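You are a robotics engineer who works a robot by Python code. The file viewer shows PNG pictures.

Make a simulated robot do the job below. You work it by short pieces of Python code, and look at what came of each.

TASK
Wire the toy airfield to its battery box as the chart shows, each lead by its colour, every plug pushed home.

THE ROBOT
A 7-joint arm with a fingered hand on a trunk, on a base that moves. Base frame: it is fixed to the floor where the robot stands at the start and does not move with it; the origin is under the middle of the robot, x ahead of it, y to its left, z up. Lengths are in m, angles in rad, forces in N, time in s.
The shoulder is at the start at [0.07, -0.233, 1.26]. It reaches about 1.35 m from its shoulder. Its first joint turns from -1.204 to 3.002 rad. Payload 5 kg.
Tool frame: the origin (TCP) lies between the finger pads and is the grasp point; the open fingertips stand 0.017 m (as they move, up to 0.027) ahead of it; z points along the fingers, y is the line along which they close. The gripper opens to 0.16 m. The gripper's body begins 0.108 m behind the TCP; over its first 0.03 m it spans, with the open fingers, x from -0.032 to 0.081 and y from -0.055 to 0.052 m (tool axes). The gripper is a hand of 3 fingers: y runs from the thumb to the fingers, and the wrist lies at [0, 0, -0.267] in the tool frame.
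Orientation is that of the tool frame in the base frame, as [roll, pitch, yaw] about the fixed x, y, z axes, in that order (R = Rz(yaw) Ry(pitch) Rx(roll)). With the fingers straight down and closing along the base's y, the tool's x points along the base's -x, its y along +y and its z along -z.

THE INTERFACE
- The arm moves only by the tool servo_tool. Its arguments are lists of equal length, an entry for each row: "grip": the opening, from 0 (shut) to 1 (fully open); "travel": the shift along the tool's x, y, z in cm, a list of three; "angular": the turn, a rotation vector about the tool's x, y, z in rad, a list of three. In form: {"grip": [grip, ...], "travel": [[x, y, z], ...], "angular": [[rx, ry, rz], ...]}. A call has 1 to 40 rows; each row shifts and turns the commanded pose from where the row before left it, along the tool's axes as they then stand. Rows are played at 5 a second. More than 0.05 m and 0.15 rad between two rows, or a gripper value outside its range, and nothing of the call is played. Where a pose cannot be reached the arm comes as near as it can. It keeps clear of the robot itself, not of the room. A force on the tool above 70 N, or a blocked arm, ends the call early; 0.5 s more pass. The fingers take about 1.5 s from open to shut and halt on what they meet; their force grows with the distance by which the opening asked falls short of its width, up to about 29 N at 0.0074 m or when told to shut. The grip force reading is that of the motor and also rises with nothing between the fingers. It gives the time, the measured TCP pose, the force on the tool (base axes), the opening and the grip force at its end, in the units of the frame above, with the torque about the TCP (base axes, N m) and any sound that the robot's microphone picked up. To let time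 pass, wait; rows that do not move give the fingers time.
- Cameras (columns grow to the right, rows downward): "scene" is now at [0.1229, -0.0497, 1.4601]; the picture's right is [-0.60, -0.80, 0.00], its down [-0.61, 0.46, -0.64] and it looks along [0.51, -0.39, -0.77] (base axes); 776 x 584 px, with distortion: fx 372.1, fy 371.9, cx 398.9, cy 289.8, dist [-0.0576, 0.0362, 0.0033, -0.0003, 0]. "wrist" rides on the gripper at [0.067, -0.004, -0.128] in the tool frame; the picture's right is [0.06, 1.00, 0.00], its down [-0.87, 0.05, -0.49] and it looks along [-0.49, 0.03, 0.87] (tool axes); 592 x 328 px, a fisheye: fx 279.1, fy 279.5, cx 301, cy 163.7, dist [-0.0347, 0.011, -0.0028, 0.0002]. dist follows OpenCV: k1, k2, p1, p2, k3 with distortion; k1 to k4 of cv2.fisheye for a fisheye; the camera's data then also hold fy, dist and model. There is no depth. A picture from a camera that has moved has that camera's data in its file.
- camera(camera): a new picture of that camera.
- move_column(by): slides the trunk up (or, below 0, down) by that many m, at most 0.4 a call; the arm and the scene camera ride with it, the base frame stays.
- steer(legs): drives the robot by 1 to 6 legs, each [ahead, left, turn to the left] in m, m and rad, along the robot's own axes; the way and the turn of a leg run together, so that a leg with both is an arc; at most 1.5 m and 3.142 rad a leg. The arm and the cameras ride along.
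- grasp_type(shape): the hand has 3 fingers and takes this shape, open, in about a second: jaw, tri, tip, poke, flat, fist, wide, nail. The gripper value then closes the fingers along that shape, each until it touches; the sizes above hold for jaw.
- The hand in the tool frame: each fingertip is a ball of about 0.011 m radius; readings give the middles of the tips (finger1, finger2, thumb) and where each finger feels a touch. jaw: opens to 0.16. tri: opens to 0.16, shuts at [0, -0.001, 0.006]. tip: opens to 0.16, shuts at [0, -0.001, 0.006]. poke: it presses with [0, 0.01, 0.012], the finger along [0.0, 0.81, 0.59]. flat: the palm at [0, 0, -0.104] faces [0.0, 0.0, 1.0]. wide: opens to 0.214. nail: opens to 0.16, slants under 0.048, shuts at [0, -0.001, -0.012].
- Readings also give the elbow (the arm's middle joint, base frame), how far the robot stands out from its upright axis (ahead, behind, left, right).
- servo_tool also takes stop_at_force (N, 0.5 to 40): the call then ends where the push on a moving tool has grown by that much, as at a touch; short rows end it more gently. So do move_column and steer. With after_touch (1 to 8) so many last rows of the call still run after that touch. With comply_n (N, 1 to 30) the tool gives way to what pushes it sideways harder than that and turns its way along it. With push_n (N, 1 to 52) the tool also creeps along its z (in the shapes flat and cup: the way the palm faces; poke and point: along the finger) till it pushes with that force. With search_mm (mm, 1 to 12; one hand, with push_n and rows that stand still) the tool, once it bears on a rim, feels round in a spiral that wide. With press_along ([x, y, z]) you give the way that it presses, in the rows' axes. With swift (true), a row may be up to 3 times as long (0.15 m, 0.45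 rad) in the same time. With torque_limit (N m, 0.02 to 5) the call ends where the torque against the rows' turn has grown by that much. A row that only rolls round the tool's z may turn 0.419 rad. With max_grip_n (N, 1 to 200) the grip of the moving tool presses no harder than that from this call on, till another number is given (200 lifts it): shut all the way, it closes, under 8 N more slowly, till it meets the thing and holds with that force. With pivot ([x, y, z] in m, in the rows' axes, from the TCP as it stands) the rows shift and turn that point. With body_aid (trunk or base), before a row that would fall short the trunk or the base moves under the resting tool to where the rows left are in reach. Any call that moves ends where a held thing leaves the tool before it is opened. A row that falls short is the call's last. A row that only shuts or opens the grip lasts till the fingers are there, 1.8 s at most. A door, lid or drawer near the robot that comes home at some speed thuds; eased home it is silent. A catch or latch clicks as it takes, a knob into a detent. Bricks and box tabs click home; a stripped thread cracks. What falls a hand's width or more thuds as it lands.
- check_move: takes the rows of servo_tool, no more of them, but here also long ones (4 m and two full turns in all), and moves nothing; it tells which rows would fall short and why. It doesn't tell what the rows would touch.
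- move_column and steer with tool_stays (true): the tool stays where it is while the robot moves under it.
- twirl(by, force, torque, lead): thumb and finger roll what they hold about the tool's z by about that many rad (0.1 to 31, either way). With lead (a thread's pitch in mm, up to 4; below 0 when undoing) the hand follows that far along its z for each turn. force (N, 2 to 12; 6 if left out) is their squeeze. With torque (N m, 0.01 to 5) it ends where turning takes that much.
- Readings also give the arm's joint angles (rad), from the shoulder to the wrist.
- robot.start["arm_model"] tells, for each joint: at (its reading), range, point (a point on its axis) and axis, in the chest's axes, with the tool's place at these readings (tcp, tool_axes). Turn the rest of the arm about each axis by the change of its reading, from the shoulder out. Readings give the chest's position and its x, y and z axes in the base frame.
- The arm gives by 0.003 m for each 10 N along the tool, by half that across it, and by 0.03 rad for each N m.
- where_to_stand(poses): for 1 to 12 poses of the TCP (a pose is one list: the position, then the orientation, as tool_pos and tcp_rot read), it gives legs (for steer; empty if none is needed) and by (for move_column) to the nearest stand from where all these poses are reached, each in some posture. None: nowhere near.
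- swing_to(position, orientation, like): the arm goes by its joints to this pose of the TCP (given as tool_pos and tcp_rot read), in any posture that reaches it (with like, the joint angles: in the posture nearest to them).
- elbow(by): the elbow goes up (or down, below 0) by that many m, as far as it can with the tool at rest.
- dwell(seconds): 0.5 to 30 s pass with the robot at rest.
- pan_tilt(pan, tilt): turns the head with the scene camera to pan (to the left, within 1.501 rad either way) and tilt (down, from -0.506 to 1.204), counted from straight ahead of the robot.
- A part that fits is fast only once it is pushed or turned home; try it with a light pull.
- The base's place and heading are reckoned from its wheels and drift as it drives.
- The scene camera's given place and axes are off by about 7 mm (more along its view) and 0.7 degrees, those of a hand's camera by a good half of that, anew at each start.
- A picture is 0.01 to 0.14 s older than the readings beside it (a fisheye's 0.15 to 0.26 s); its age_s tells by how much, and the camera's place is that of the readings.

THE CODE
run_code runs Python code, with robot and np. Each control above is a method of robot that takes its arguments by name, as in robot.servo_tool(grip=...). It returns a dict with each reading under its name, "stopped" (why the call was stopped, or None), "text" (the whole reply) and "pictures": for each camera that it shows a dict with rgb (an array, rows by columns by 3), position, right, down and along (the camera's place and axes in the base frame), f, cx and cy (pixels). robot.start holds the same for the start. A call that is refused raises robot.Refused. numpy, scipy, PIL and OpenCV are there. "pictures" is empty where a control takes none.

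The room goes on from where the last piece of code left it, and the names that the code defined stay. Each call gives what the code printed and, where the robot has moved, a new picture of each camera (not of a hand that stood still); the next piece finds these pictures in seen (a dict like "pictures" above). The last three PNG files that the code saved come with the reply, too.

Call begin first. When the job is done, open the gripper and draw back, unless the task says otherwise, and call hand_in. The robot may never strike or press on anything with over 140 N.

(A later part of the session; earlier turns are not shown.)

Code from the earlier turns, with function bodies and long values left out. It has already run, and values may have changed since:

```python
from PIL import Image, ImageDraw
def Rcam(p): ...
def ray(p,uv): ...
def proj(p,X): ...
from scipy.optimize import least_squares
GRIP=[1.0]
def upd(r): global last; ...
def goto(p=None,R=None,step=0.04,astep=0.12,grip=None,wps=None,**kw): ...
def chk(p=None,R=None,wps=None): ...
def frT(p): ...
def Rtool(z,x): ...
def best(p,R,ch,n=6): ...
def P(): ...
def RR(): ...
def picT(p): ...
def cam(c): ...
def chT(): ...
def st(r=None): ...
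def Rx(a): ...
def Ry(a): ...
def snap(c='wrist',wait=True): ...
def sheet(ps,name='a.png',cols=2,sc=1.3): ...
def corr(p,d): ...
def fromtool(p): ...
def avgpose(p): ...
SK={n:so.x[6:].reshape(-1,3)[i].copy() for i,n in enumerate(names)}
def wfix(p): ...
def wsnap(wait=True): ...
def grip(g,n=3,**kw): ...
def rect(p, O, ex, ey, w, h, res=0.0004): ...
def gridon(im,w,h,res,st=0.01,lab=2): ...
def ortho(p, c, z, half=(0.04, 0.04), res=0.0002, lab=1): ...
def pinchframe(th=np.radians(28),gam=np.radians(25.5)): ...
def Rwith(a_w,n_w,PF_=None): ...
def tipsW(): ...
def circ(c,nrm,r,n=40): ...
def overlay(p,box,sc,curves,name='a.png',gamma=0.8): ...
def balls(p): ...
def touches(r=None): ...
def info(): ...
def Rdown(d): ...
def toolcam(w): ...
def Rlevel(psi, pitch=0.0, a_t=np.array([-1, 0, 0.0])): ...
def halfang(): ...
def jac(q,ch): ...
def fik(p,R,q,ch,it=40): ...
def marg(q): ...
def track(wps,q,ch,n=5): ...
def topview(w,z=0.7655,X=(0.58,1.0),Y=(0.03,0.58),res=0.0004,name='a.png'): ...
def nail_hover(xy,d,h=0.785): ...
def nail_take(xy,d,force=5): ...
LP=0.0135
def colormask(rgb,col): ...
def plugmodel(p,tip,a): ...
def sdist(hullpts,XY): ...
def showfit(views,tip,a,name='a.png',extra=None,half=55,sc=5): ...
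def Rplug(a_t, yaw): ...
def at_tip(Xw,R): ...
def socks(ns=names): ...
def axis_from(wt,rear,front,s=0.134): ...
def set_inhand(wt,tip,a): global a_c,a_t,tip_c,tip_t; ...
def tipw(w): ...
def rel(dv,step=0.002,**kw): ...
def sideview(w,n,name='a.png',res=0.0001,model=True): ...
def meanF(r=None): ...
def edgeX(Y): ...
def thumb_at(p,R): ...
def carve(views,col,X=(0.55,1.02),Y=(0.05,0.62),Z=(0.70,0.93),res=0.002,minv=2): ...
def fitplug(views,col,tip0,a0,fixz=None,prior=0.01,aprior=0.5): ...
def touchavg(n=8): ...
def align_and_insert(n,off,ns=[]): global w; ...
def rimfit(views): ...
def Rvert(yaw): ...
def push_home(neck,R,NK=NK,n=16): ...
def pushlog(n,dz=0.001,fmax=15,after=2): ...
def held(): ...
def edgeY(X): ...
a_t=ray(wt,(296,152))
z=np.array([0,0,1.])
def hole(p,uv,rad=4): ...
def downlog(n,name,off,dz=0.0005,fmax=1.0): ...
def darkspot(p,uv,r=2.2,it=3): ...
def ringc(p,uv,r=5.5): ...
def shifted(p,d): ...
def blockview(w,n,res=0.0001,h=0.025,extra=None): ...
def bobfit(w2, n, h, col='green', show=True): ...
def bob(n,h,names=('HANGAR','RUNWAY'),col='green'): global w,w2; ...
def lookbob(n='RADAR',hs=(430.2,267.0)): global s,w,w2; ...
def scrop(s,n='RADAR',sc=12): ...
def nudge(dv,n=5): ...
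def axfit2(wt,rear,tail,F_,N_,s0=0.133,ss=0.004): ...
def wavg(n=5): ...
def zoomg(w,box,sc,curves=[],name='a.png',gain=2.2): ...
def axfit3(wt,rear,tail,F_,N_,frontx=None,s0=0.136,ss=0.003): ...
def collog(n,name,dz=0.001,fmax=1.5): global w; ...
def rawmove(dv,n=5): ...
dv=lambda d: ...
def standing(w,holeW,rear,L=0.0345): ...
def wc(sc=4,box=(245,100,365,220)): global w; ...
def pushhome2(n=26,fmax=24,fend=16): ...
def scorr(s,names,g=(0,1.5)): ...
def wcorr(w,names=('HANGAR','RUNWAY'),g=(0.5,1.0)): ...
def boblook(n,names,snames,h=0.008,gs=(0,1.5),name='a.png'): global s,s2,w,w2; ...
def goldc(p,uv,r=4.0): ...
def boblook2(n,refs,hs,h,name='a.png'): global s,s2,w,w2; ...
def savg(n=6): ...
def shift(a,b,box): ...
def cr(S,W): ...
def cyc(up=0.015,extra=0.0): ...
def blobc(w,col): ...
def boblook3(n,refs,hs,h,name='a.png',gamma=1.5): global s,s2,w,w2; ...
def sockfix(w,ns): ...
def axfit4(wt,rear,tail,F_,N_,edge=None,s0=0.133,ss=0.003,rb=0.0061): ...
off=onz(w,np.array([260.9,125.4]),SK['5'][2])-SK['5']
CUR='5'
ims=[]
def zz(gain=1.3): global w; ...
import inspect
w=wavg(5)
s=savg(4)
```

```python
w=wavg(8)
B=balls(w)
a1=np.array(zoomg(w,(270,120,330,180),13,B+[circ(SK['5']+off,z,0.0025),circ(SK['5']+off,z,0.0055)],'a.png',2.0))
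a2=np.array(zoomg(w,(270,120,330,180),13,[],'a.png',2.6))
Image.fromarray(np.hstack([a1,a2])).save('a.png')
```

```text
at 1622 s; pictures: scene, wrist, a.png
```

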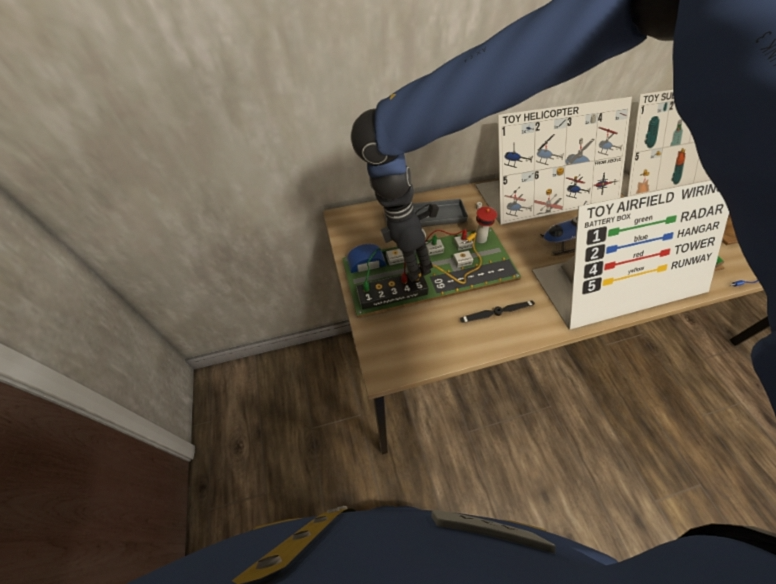

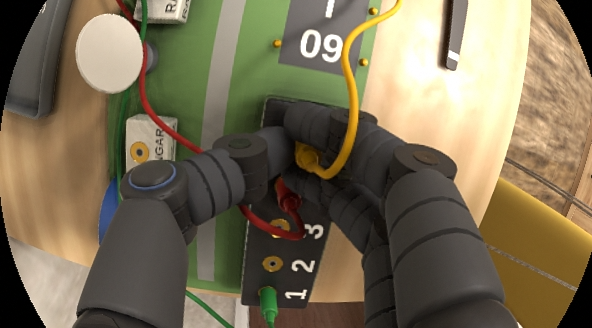

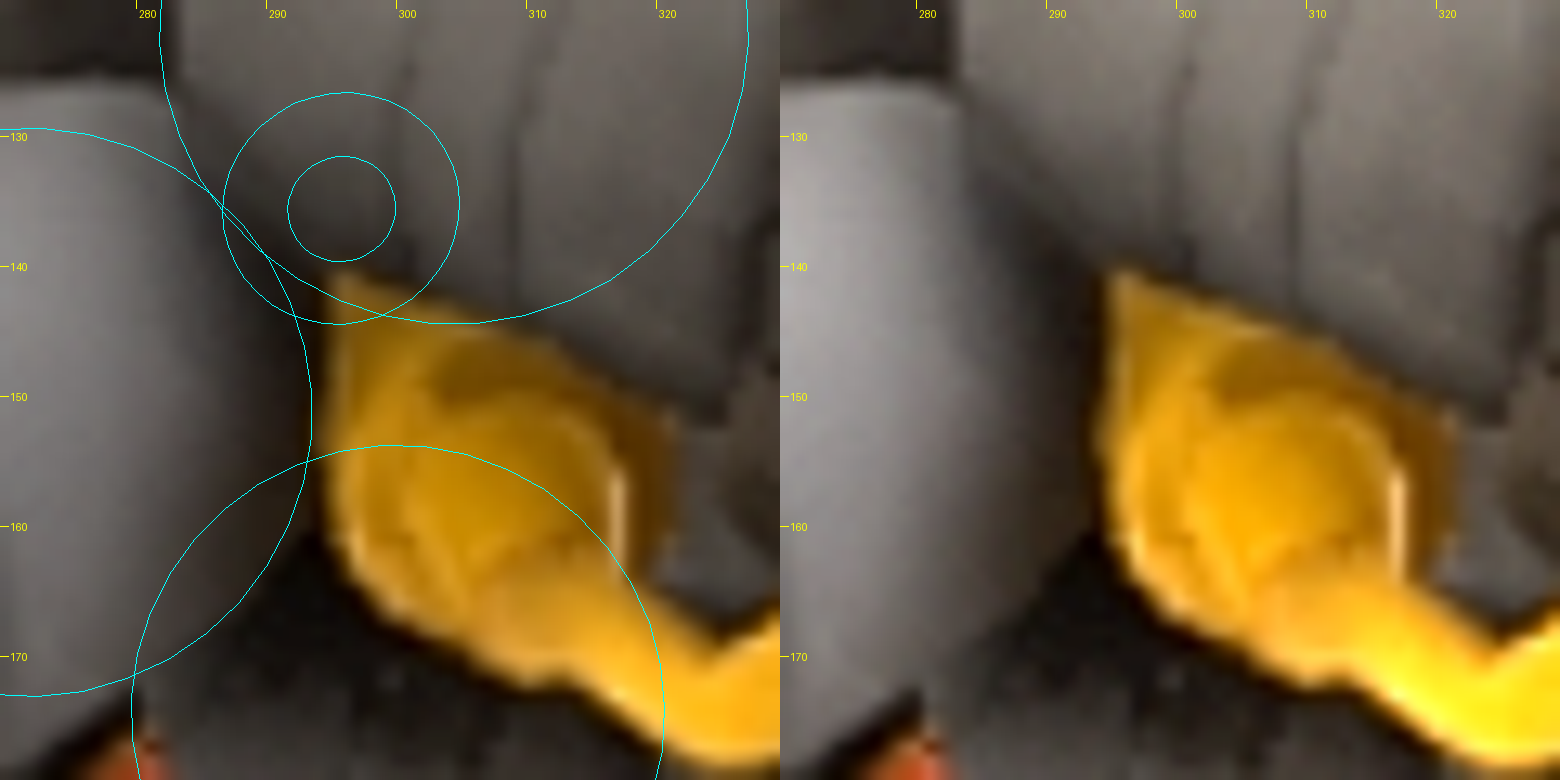

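```python
T_,Fp_,sd=touchavg(10)
print(T_.round(4),Fp_.round(4),sd.round(4))
w=wavg(6)
wt=toolcam(w)
N_=T_-Fp_
def fit5(w,wt,rear,tail,sil,F_,N_,ztip=None,s0=0.128,ss=0.004,rb=0.0061,wtail=1.0,wn=0.10):
    Rw=Rcam(w)@Rcam(wt).T
    def un(x):
        a=np.array([x[3],x[4],1.]);a/=np.linalg.norm(a);return x[:3],a
    def f(x):
        A,a=un(x);r=[]
        r+=list((proj(wt,A)-rear)/0.5)+list((proj(wt,A-a*0.0085)-tail)/wtail)
        D=[]
        for i in (0,1):
            d=F_[i]-A;d=d-a*(d@a);D.append(np.linalg.norm(d))
            n=N_[i]/np.linalg.norm(N_[i]);r.append(n@a/wn)
        r.append((D[0]-D[1])/0.0012)
        r.append((np.linalg.norm(A-wt['position'])-s0)/ss)
        for sp in sil:
            d=ray(wt,np.array(sp,float));n=np.cross(d,a);n/=np.linalg.norm(n)
            r.append((abs((A-wt['position'])@n)-rb)/0.0003)
        if ztip is not None:
            tp=w['position']+Rw@(A+a*(0.024+LP)-wt['position']);r.append((tp[2]-ztip)/0.0008)
        return np.array(r)
    A0=wt['position']+ray(wt,np.array(rear,float))*s0
    o=least_squares(f,np.r_[A0,-0.15,0.0],x_scale=[.001]*3+[.05]*2);A,a=un(o.x)
    tp=A+a*(0.024+LP)
    D=[np.linalg.norm((F_[i]-A)-a*((F_[i]-A)@a)) for i in range(3)]
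    print('res',o.fun.round(1),'s %.4f'%np.linalg.norm(A-wt['position']),'tip px',proj(wt,tp).round(1),'a',a.round(3),'aw',(Rw@a).round(3),'D',np.round(D,4))
    tw=w['position']+Rw@(tp-wt['position']);print('   tip-hole',(tw-SK[CUR]-off).round(4))
    return tp,a
print(CUR)
for sil in ([],[(294.8,142)],[(294.8,142),(294.3,154)]):
  for zt in (None,0.8005):
    tp,a=fit5(w,wt,np.array([308.0,157.7]),np.array([310.7,165.5]),sil,Fp_,N_,zt)
```

```text
[[ 0.0071  0.0088  0.003 ]
 [-0.0062  0.0071  0.0063]
 [ 0.0001  0.0022  0.0051]] [[ 0.0155  0.0072  0.0065]
 [-0.0146  0.0072  0.0065]
 [-0.0004 -0.0081  0.0042]] [[0.0007 0.0003 0.0005]
 [0.0003 0.0005 0.0004]
 [0.0004 0.0004 0.0003]]
5
res [ 0.1  0.5 -0.2 -0.7 -2.5 -1.7 -0.3  0.5] s 0.1299 tip px [299.8 135.7] a [-0.153 -0.086  0.984] aw [-0.03  -0.039 -0.999] D [0.0148 0.0151 0.0168]
   tip-hole [-0.002  -0.0009  0.0023]
res [ 0.1  0.2 -0.2 -0.5 -2.7 -1.5  0.1  0.9  0.3] s 0.1316 tip px [299.8 134.4] a [-0.13  -0.089  0.987] aw [-0.023 -0.061 -0.998] D [0.0151 0.0149 0.017 ]
   tip-hole [-0.0021 -0.0014  0.0008]
res [ 0.8  0.5 -1.2 -0.7 -2.4 -1.7 -0.3  0.6 -0.2] s 0.1303 tip px [304.7 135.5] a [-0.146 -0.014  0.989] aw [-0.099 -0.057 -0.993] D [0.0149 0.0153 0.0178]
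   tip-hole [-0.0048 -0.0016  0.0021]
res [ 0.8  0.2 -1.1 -0.5 -2.6 -1.4  0.1  1.  -0.2  0.3] s 0.1318 tip px [304.5 134.3] a [-0.125 -0.019  0.992] aw [-0.091 -0.078 -0.993] D [0.0152 0.0151 0.0179]
   tip-hole [-0.0049 -0.0019  0.0007]
res [ 0.4  0.6 -1.4 -0.8 -2.3 -1.8 -0.4  0.4 -0.5  1. ] s 0.1296 tip px [304.6 136. ] a [-0.156 -0.011  0.988] aw [-0.103 -0.048 -0.993] D [0.0148 0.0153 0.0177]
   tip-hole [-0.0048 -0.0014  0.0028]
res [ 0.3  0.2 -1.4 -0.5 -2.6 -1.5  0.1  0.9 -0.6  1.2  0.4] s 0.1317 tip px [304.4 134.3] a [-0.126 -0.018  0.992] aw [-0.092 -0.077 -0.993] D [0.0152 0.0151 0.0178]
   tip-hole [-0.0048 -0.0019  0.0008]
at 1628 s; pictures: scene, wrist
```

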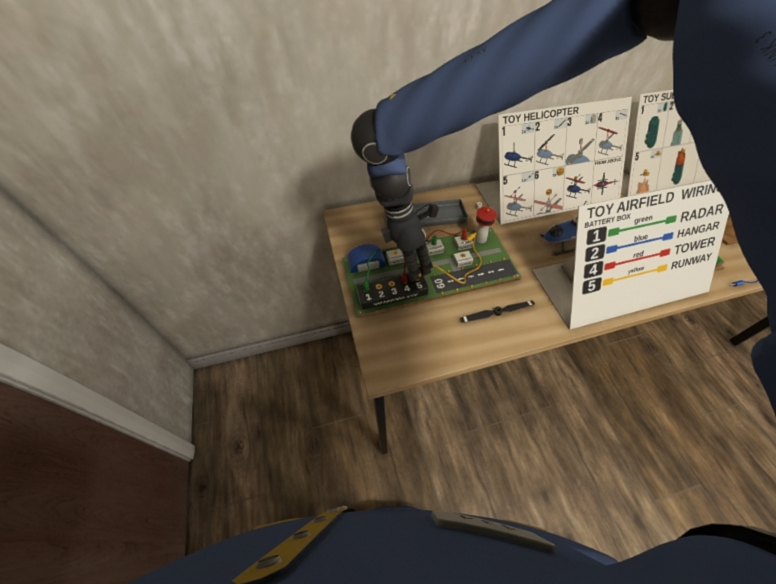

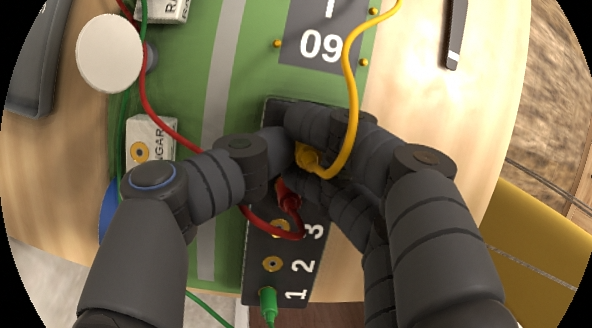

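```python
set_inhand(wt,tp,a)
w0=w
rawmove([0,0,0.001]);rawmove([0.0043,0.0016,0])
w=wavg(4)
o2=sockfix(w,['2','HANGAR']);print('off',o2,'old',sockfix(w0,['2','HANGAR']))
print('tip-hole',(tipw(w)-SK['5']-off).round(4), 'hole px',proj(w,SK['5']+off))
ims=[];zz()
upd(robot.dwell(seconds=2));print('F0',meanF())
collog(5,'5',dz=0.001,fmax=1.0);zz()
Image.fromarray(np.hstack(ims)).save('a.png')
```

```text
[0.8575 0.3706 0.8343] [ 0.3 -0.1  0. ] 3.4 [[0.0069, 0.0087, 0.0024], [-0.0058, 0.0075, 0.0062], [-0.0005, 0.0019, 0.0049]]
[0.861  0.3717 0.8323] [-0.  -0.4  0.1] 4.4 [[0.0066, 0.0079, 0.0031], [-0.0098, 0.0074, 0.0055], [0.0001, 0.0016, 0.0046]]
offsets [[0.0003, -0.0019, 0.0], [-0.0014, -0.0021, 0.0]]
fallback 2
offsets [[0.0006, 0.0, 0.0], [-0.0006, -0.0014, 0.0]]
off [-0.0005 -0.002   0.    ] old [ 0.     -0.0007  0.    ]
tip-hole [-0.0009 -0.0012  0.0016] hole px [302.0022 135.3333]
F0 [-0.  -0.2 -0.3]
0 [-0.0017 -0.0007  0.0003] [-0.  -0.4  0.1]
1 [-0.0017 -0.0006 -0.0002] [-0.  -0.5  0.2]
2 [-0.0007 -0.0001 -0.0006] [ 0.3 -0.8  1.4]
at 1638 s; pictures: scene, wrist, a.png
```

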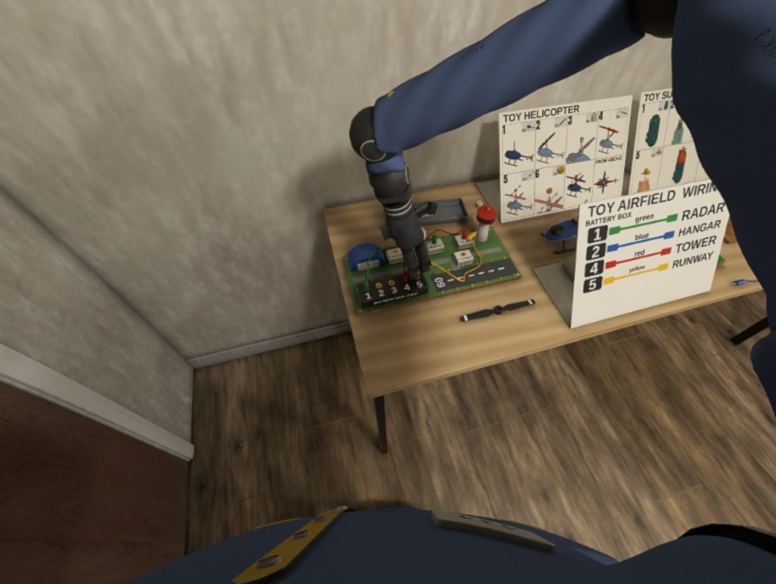

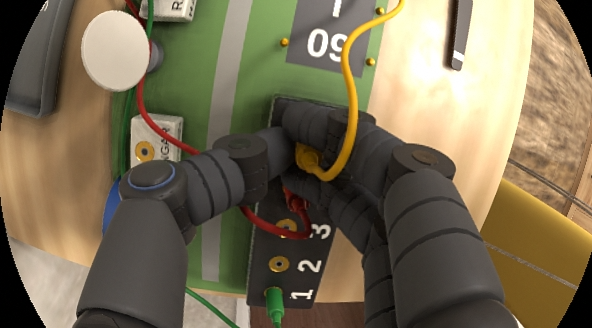

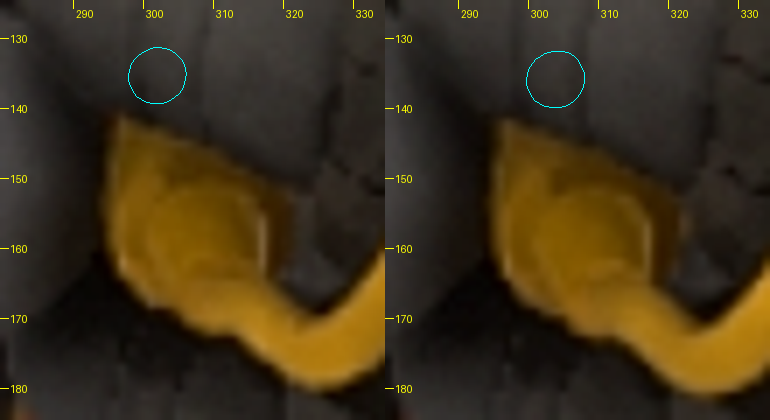

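```python
rawmove([0,-0.001,0.004])
R=Rplug(a_t,-1.05)
pt=at_tip(SK['5']+off+[0,0,0.005],R)
print(pt,chk(pt,R))
goto(pt,R,step=0.003,astep=0.04,stop_at_force=3)
upd(robot.dwell(seconds=1.5));print(meanF());info()
w=wavg(5)
o2=sockfix(w,['2','HANGAR']);print('off',o2)
print('tip-hole',(tipw(w)-SK['5']-o2).round(4), 'hole px',proj(w,SK['5']+o2))
zoomg(w,(270,120,330,180),13,[circ(SK['5']+o2,z,0.0025)],'a.png',2.0)
```

```text
[0.862  0.3705 0.835 ] [-0.  -0.1  0.1] 2.9 [[0.0071, 0.0086, 0.0036], [-0.0068, 0.0068, 0.0052], [0.0005, 0.0018, 0.0048]]
every row is in reach
fingertips at the last pose, as now bent (base frame): [[0.93, -0.029, 0.833], [0.928, 0.0, 0.829], [0.943, -0.013, 0.833]]
[0.8582 0.3738 0.8377] {'stopped': None, 'text': 'every row is in reach\nfingertips at the last pose, as now bent (base frame): [[0.93, -0.029, 0.833], [0.928, 0.0, 0.829], [0.943, -0.013, 0.833]]', 'every row is in reach': '', 'fingertips at the last pose, as now bent (base frame)': [[0.93, -0.029, 0.833], [0.928, 0.0, 0.829], [0.943, -0.013, 0.833]], 'pictures': {}}
[ 0.  -0.1 -0.2]
t 1643.7 p [0.8577 0.3737 0.8368] F [0.4 0.4 0.4] op 0.0 gf 3.6 tips [[0.0148, 0.0067, 0.0059], [-0.0146, 0.0072, 0.0065], [-0.0001, -0.007, 0.0047]] touch [[0.0067, 0.0066, 0.0032], [-0.0071, 0.0074, 0.0048], [0.0005, 0.0016, 0.0053]] h [0.073  0.0686 0.072 ] {}
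fallback 2
offsets [[0.0009, -0.001, 0.0], [-0.0007, -0.0018, 0.0]]
off [ 0.0001 -0.0014  0.    ]
tip-hole [0.0005 0.001  0.0036] hole px [305.61   131.6521]
at 1645 s; pictures: scene, wrist, a.png
```

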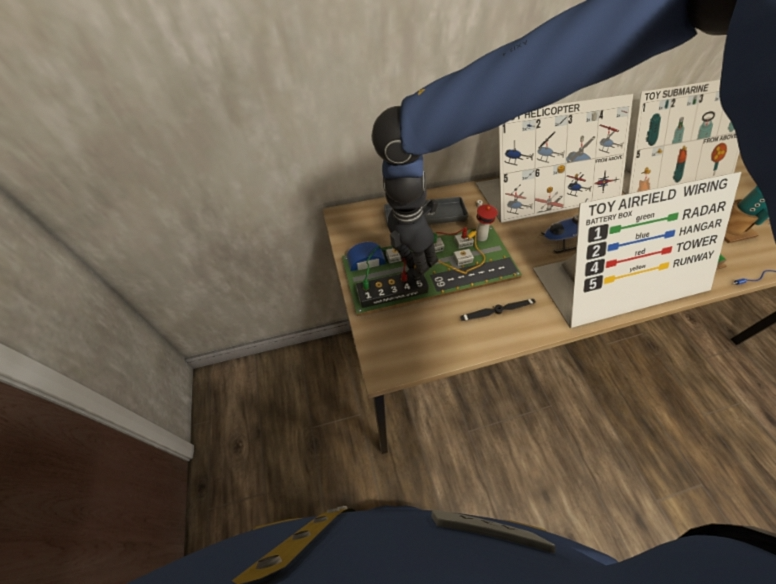

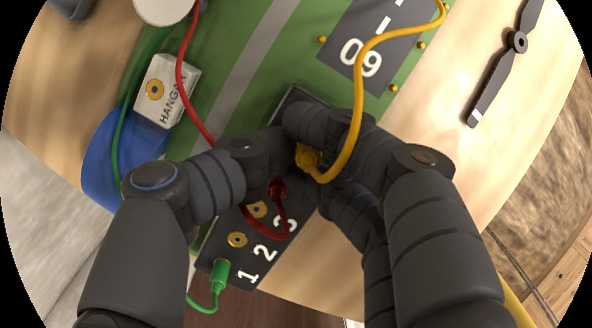

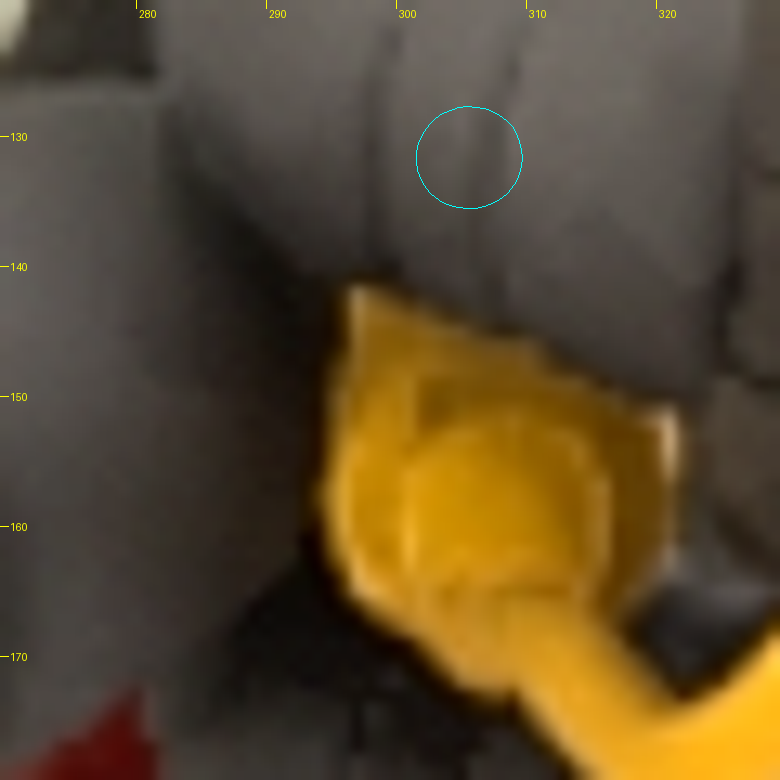

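```python
T_,Fp_,sd=touchavg(5);N_=T_-Fp_
w=wavg(4);wt=toolcam(w)
off=np.array([0.0001,-0.0015,0])
tp,a=fit5(w,wt,np.array([308.2,158.6]),np.array([308.3,166.3]),[(296.1,142.5),(321.8,152.5)],Fp_,N_,None,s0=0.1315,ss=0.002,wn=0.2)
set_inhand(wt,tp,a)
ims=[];zz(1.8)
e=tipw(w)-SK['5']-off;print(e)
im=zoomg(w,(270,120,330,180),13,plugmodel(w,tipw(w),Rcam(w)@a_c)+[circ(SK['5']+off,z,0.0025)],'a.png',2.0)
```

```text
res [ 0.6 -0.2  0.5  0.2 -1.3 -1.5 -0.2 -0.4  0.5  1.6] s 0.1307 tip px [307.3 132.2] a [-0.082  0.021  0.996] aw [-0.012 -0.06  -0.998] D [0.0146 0.0149 0.0157]
   tip-hole [-0.0001 -0.0012  0.0047]
[-0.0001 -0.0012  0.0047]
at 1650 s; pictures: scene, wrist, a.png
```

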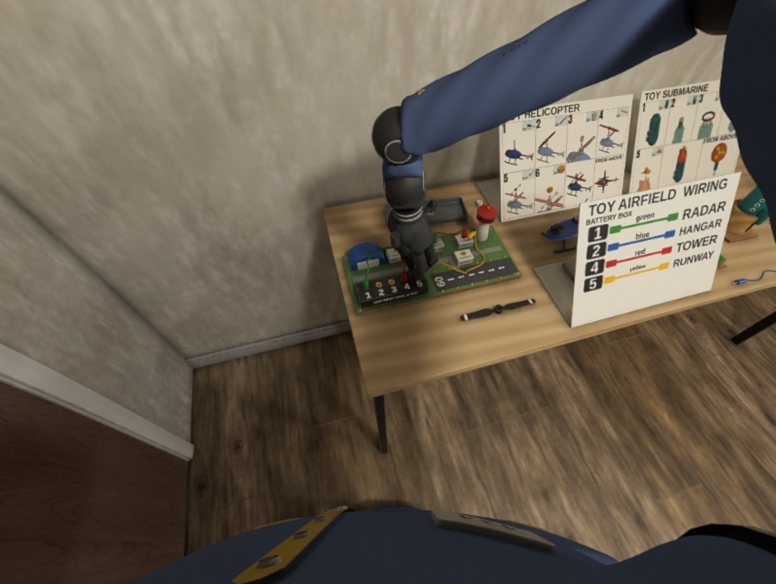

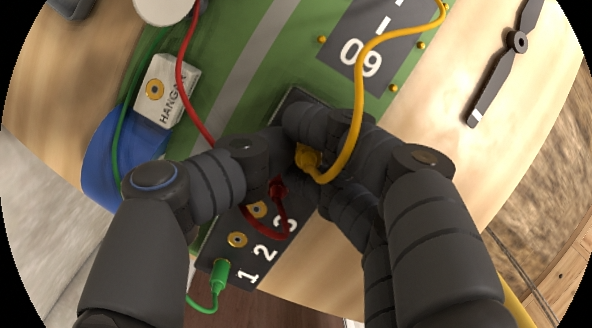

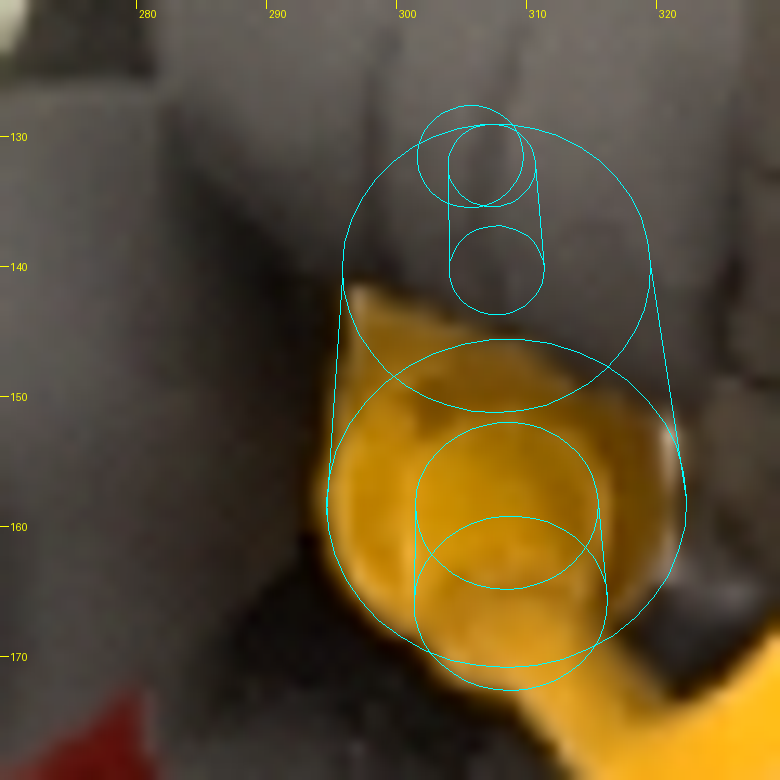

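```python
rawmove([0.0005,0.0012,0])
ims=[];zz(1.6)
print(tipw(w)-SK['5']-off)
collog(9,'5',dz=0.001,fmax=1.0);zz(1.6)
print(tipw(w)-SK['5']-off);info()
Image.fromarray(np.hstack(ims)).save('a.png')
```

```text
[0.8576 0.3755 0.8357] [ 0.1 -0.4 -0. ] 3.5 [[0.0072, 0.007, 0.0033], [-0.0066, 0.0067, 0.005], [0.0004, 0.0015, 0.0049]]
[ 0.0005 -0.      0.0041]
0 [-0.0001  0.0006  0.0036] [ 0.1 -0.  -0.2]
1 [0.0003 0.0005 0.0032] [ 0.2 -0.3  0. ]
2 [0.0006 0.0017 0.0023] [ 0.3 -0.3 -0. ]
3 [-0.0016  0.0013  0.0015] [ 0.3 -0.7 -0.2]
4 [-0.0016  0.0013  0.0014] [ 0.1 -0.7  0.2]
5 [ 0.0011  0.0016 -0.0013] [0.4 0.1 0.7]
6 [ 0.0001  0.0008 -0.0021] [0.2 0.3 0.7]
7 [ 0.0001 -0.     -0.003 ] [ 0.5 -0.   1.9]
[ 0.0002 -0.0004 -0.0028]
t 1662.7 p [0.8579 0.3749 0.8291] F [-0.5 -0.   1.3] op 0.0 gf 3.6 tips [[0.0152, 0.0055, 0.0063], [-0.0146, 0.0072, 0.0065], [-0.0001, -0.007, 0.0047]] touch [[0.0065, 0.0075, 0.0027], [-0.0088, 0.0056, 0.0055], [0.001, 0.0021, 0.0046]] h [0.0649 0.0609 0.0643] {}
at 1663 s; pictures: scene, wrist, a.png
```

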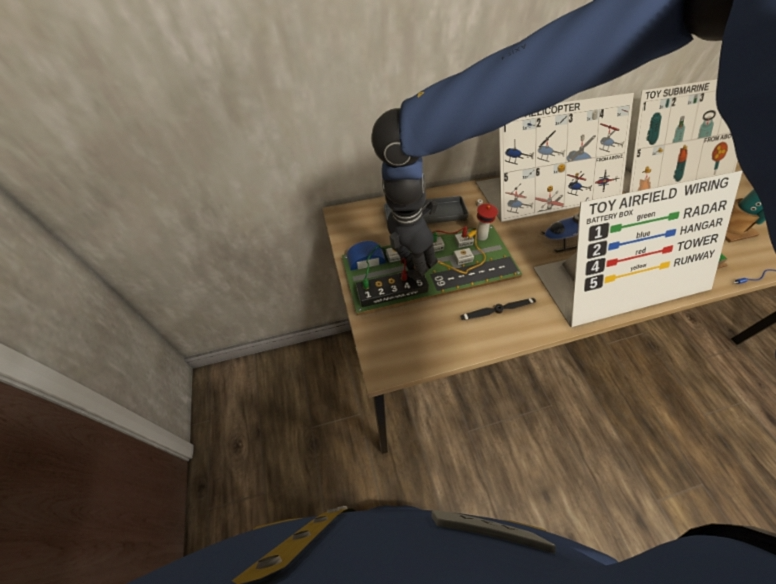

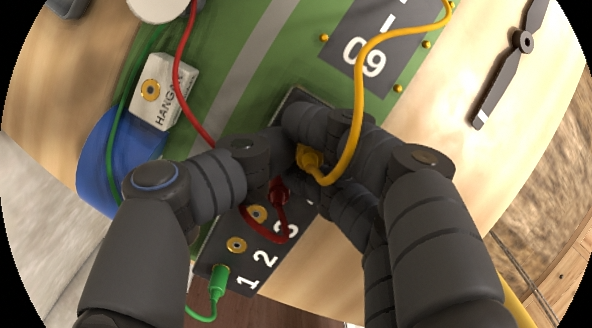

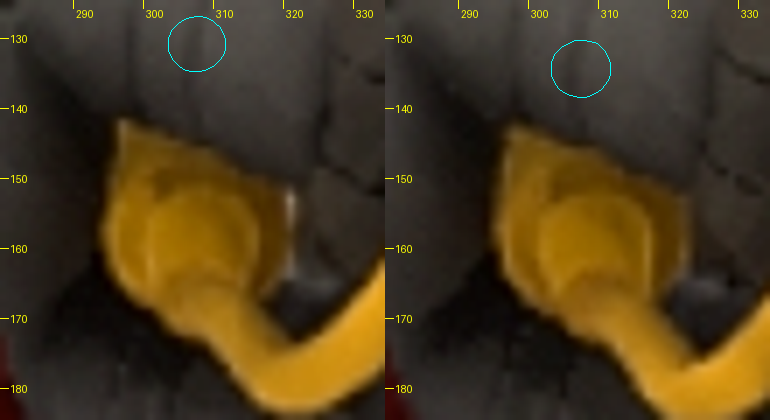

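```python
yv=RR()[:,1].copy();yv[2]=0;yv/=np.linalg.norm(yv)
ims=[];zz(1.6)
rawmove(yv*0.002);zz(1.6)
rawmove(-yv*0.0035);zz(1.6)
rawmove(yv*0.0015);zz(1.6)
Image.fromarray(np.hstack(ims)).save('a.png')
```

```text
[0.8578 0.3745 0.8292] [0.5 0.6 1.1] 3.5 [[0.0072, 0.0069, 0.0029], [-0.0066, 0.0071, 0.0053], [0.0015, 0.002, 0.0052]]
[0.8606 0.3761 0.8293] [-0.3 -0.5  0.8] 3.1 [[0.0065, 0.0075, 0.0029], [-0.0125, 0.0061, 0.0052], None]
[0.8588 0.3766 0.8293] [ 0.3 -0.3  0.8] 3.4 [None, [-0.009, 0.0059, 0.0047], [0.0015, 0.0018, 0.0044]]
at 1668 s; pictures: scene, wrist, a.png
```

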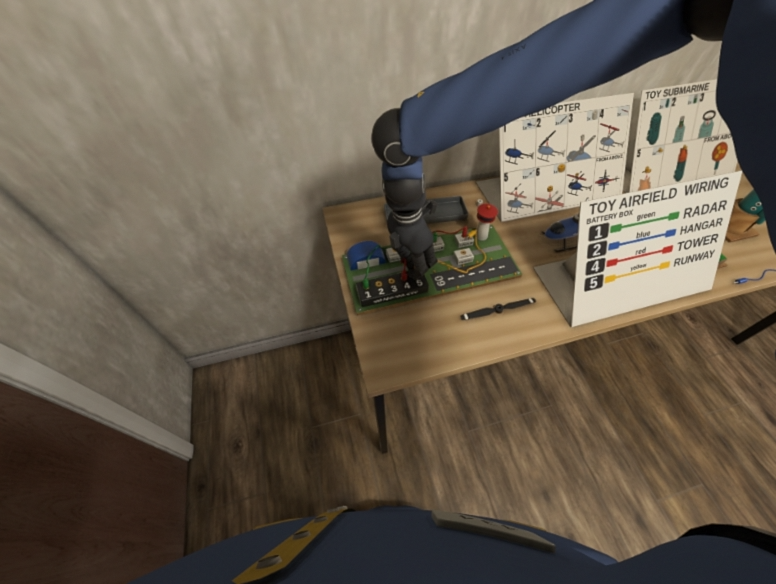

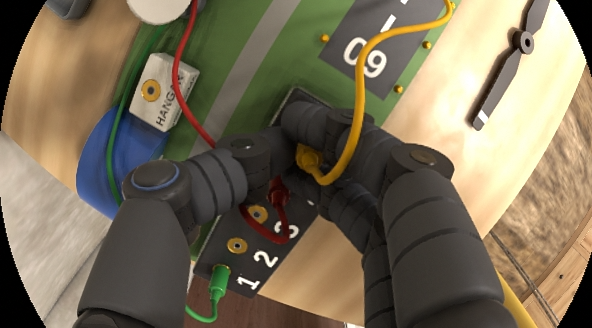

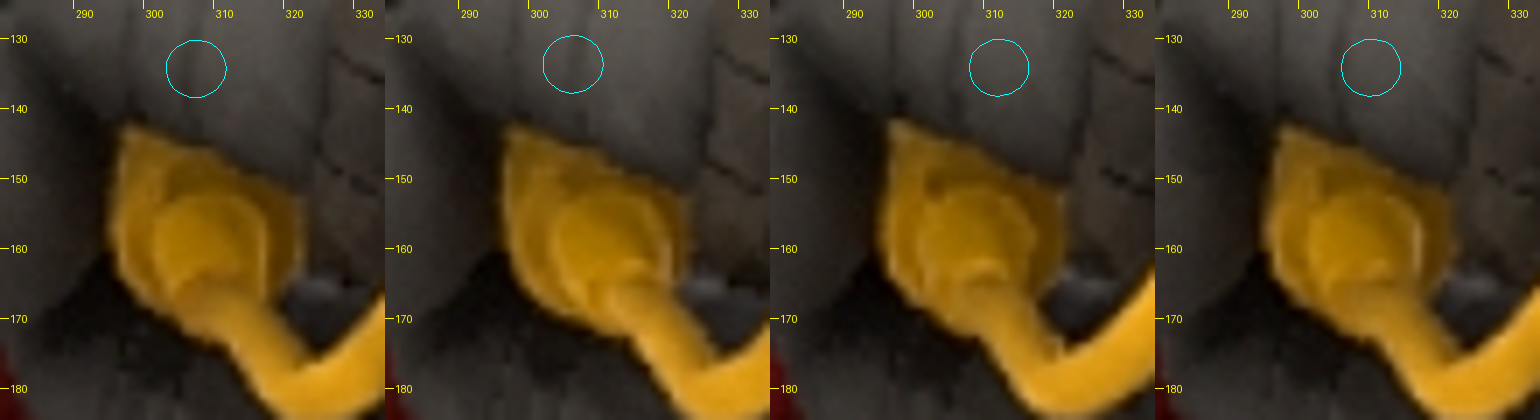

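```python
rawmove(yv*0.0005)
ims=[]
collog(3,'5',dz=0.001,fmax=4.0);zz(1.6)
R=RR();tv=(R.T@np.array([0,0,-0.0005])*100).tolist()
GRIP[0]=0.06
r=upd(robot.servo_tool(grip=[0.03,0.04,0.05,0.06,0.06,0.06,0.06],travel=[tv]*4+[[0,0,0]]*3,angular=[[0,0,0]]*7));info();zz(1.6)
Image.fromarray(np.hstack(ims)).save('a.png')
```

```text
[0.8575 0.3747 0.8294] [0.3 0.5 1.1] 3.5 [None, [-0.007, 0.007, 0.0049], [0.0006, 0.0025, 0.0052]]
0 [ 0.0006  0.0009 -0.0038] [0.5 0.1 0.6]
1 [ 0.0005  0.0004 -0.0053] [0.2 0.4 1.8]
2 [-0.0001 -0.0002 -0.0061] [0.1 0.1 1.4]
t 1677.0 p [0.8585 0.3746 0.8234] F [-0.4 -0.1  0. ] op 0.0085 gf 0.2 tips [[0.0156, 0.0153, 0.0073], [-0.0155, 0.0162, 0.0066], [-0.0004, -0.0165, 0.0051]] touch None h [0.0584 0.0552 0.058 ] {}
at 1677 s; pictures: scene, wrist, a.png
```

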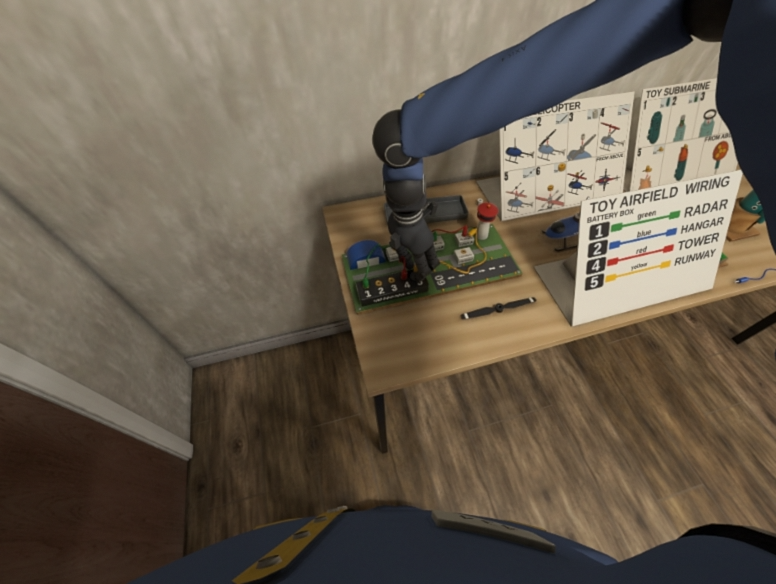

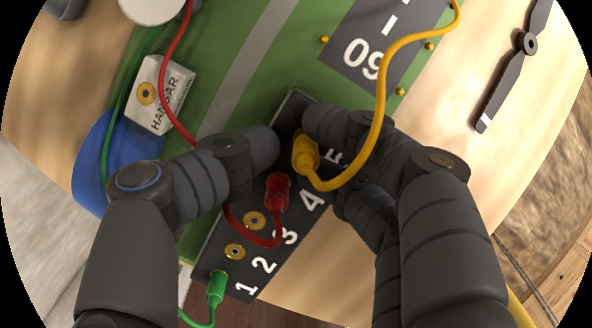

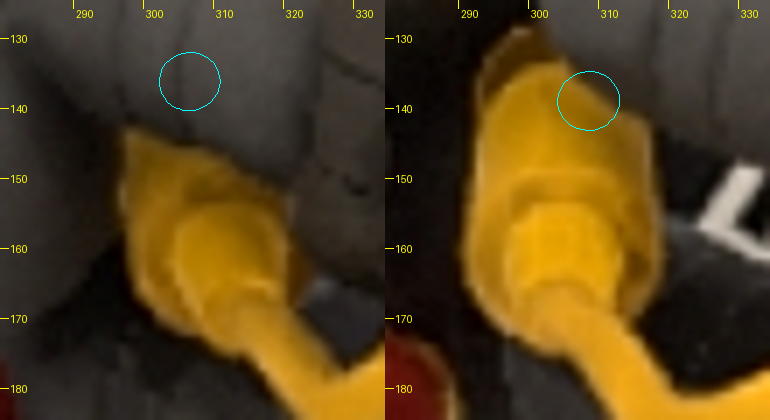

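```python
w=wavg(8)
o2=sockfix(w,['2','3','HANGAR']);print(o2)
cs=[]
for n in ['4','5']:
    for h,r_ in [(0,0.0061),(0.024,0.0061)]: cs.append(circ(SK[n]+o2+[0,0,h],z,r_))
a1=np.array(zoomg(w,(250,115,340,225),8,cs,'a.png',1.5))
a2=np.array(zoomg(w,(250,115,340,225),8,[],'a.png',1.8))
Image.fromarray(np.hstack([a1,a2])).save('a.png')
zoomg(w,(280,0,480,220),4,[],'b.png',1.2)
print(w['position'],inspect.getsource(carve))
```

```text
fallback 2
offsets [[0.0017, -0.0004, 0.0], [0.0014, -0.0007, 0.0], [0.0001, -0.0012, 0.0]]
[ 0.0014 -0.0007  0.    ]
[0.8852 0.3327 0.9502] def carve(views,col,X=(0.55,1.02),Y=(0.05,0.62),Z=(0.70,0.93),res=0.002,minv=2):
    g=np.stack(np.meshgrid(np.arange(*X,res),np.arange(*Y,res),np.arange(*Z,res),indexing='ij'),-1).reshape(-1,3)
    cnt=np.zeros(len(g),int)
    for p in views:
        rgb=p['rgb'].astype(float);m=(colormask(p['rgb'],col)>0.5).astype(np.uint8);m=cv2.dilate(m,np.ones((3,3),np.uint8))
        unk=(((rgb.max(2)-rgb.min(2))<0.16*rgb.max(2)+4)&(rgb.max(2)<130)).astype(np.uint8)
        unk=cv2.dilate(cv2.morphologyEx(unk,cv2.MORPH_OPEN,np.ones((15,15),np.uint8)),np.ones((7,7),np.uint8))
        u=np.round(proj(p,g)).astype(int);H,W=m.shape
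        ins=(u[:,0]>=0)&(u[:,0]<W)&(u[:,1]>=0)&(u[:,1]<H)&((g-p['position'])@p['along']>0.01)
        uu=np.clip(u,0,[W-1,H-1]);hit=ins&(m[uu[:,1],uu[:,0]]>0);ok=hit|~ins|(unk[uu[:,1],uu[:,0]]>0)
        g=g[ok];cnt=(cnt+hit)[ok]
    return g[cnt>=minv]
at 1678 s; pictures: scene, wrist, a.png, b.png
```

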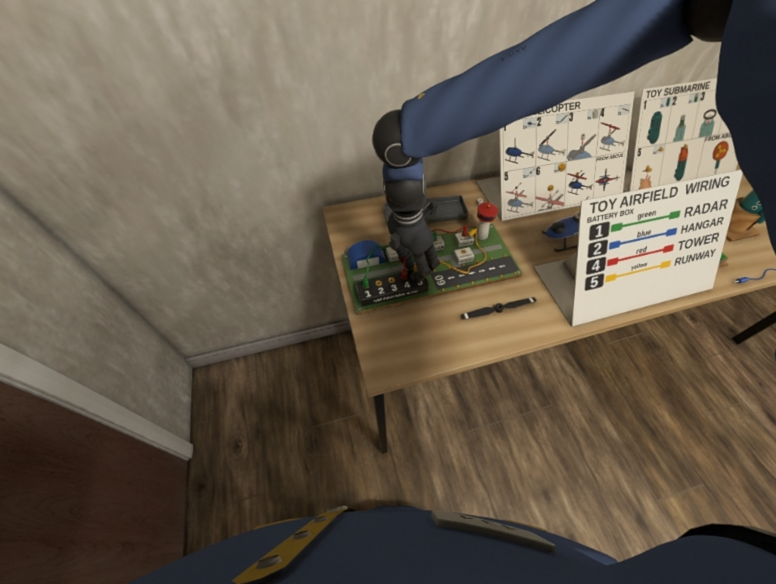

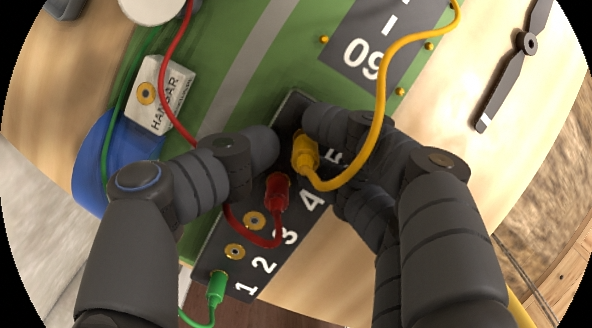

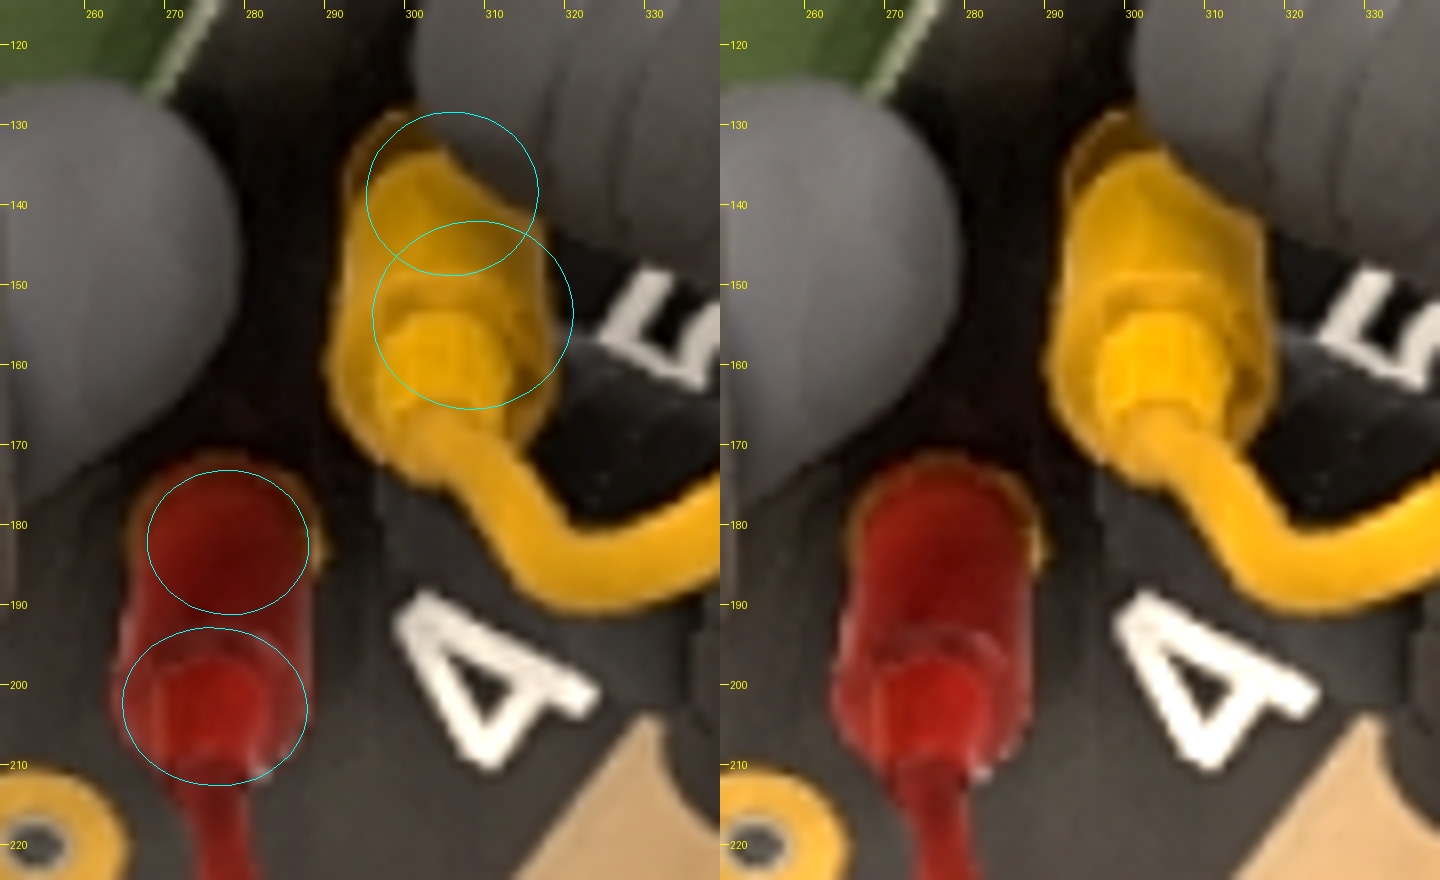

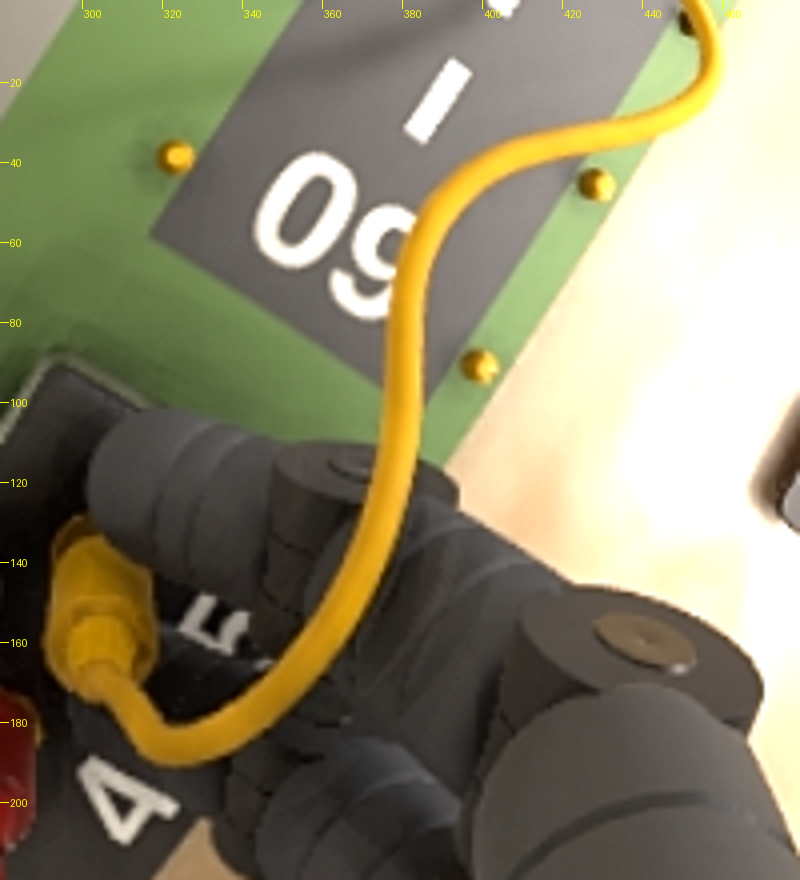

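```python
o2=np.array([0.0022,-0.0002,0])
A,aa,t=standing(w,SK['5']+o2,(304.8,161.0),L=0.0332);print(A,aa,t)
G=A+aa*0.005
NK1=np.array([0.0075,0.0,0.0056])
d=G-(w['P']+w['R']@NK1);print('move',d, 'tool',w['R'].T@d)
grip(0.1,n=4)
ims=[]
rawmove([d[0],d[1],0]);zz(1.5)
rawmove([0,0,d[2]/2]);zz(1.5)
rawmove([0,0,d[2]/2]);zz(1.5)
info()
Image.fromarray(np.hstack(ims)).save('a.png')
```

```text
[0.8535 0.3699 0.8331] [-0.0365 -0.0168 -0.9992] 0.12679667547419693
move [-0.0092  0.0023  0.0092] tool [-0.0053  0.0071 -0.0099]
[0.8479 0.3766 0.8238] [-0.2 -0.5 -0. ] 0.1 None
[0.8488 0.3768 0.828 ] [-0.1 -0.5 -0. ] 0.0 None
[0.8502 0.3765 0.833 ] [ 0.1 -0.4  0.1] 0.0 None
t 1683.9 p [0.8502 0.3765 0.833 ] F [ 0.7 -0.1 -0.1] op 0.0145 gf 0.0 tips [[0.0148, 0.0185, 0.0063], [-0.0145, 0.0183, 0.0064], [-0.0005, -0.0204, 0.0052]] touch None h [0.069  0.0651 0.0674] {}
at 1684 s; pictures: scene, wrist, a.png
```

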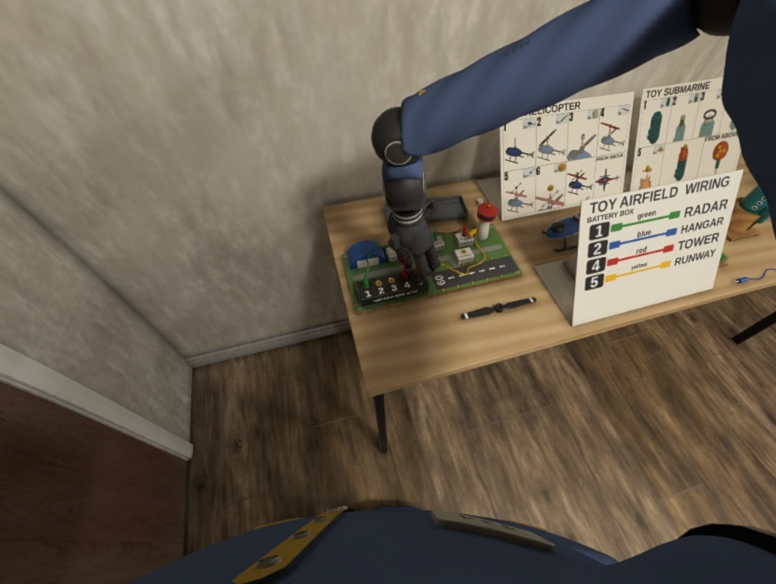

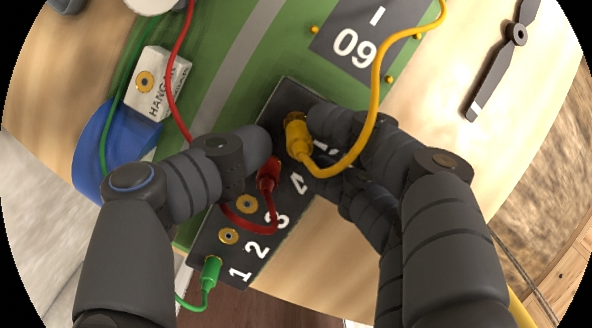

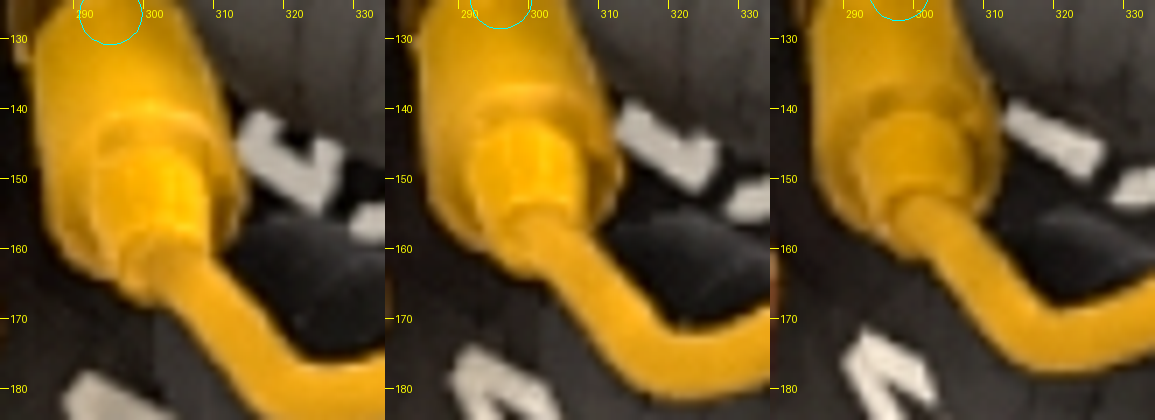

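```python
w=wavg(5)
o2=sockfix(w,['2','3','HANGAR'])
A,aa,t=standing(w,SK['5']+o2,(299.3,147.0),L=0.034);print(A,aa,t)
G=A+aa*0.005
d=G-(w['P']+w['R']@NK1);print('move',d, 'tool',w['R'].T@d)
zoomg(w,(245,95,345,185),9,balls(w)+plugmodel(w,A+aa*0.0375,aa),'a.png',1.5)
```

```text
fallback 2
offsets [[0.0015, -0.001, 0.0], [0.0012, -0.0013, 0.0], [-0.0003, -0.0015, 0.0]]
[0.8489 0.3705 0.8338] [ 0.0685 -0.0668 -0.9954] 0.13320084259374423
move [-0.0049  0.0008  0.0004] tool [-0.0031  0.0039 -0.0008]
at 1684 s; pictures: scene, wrist, a.png
```

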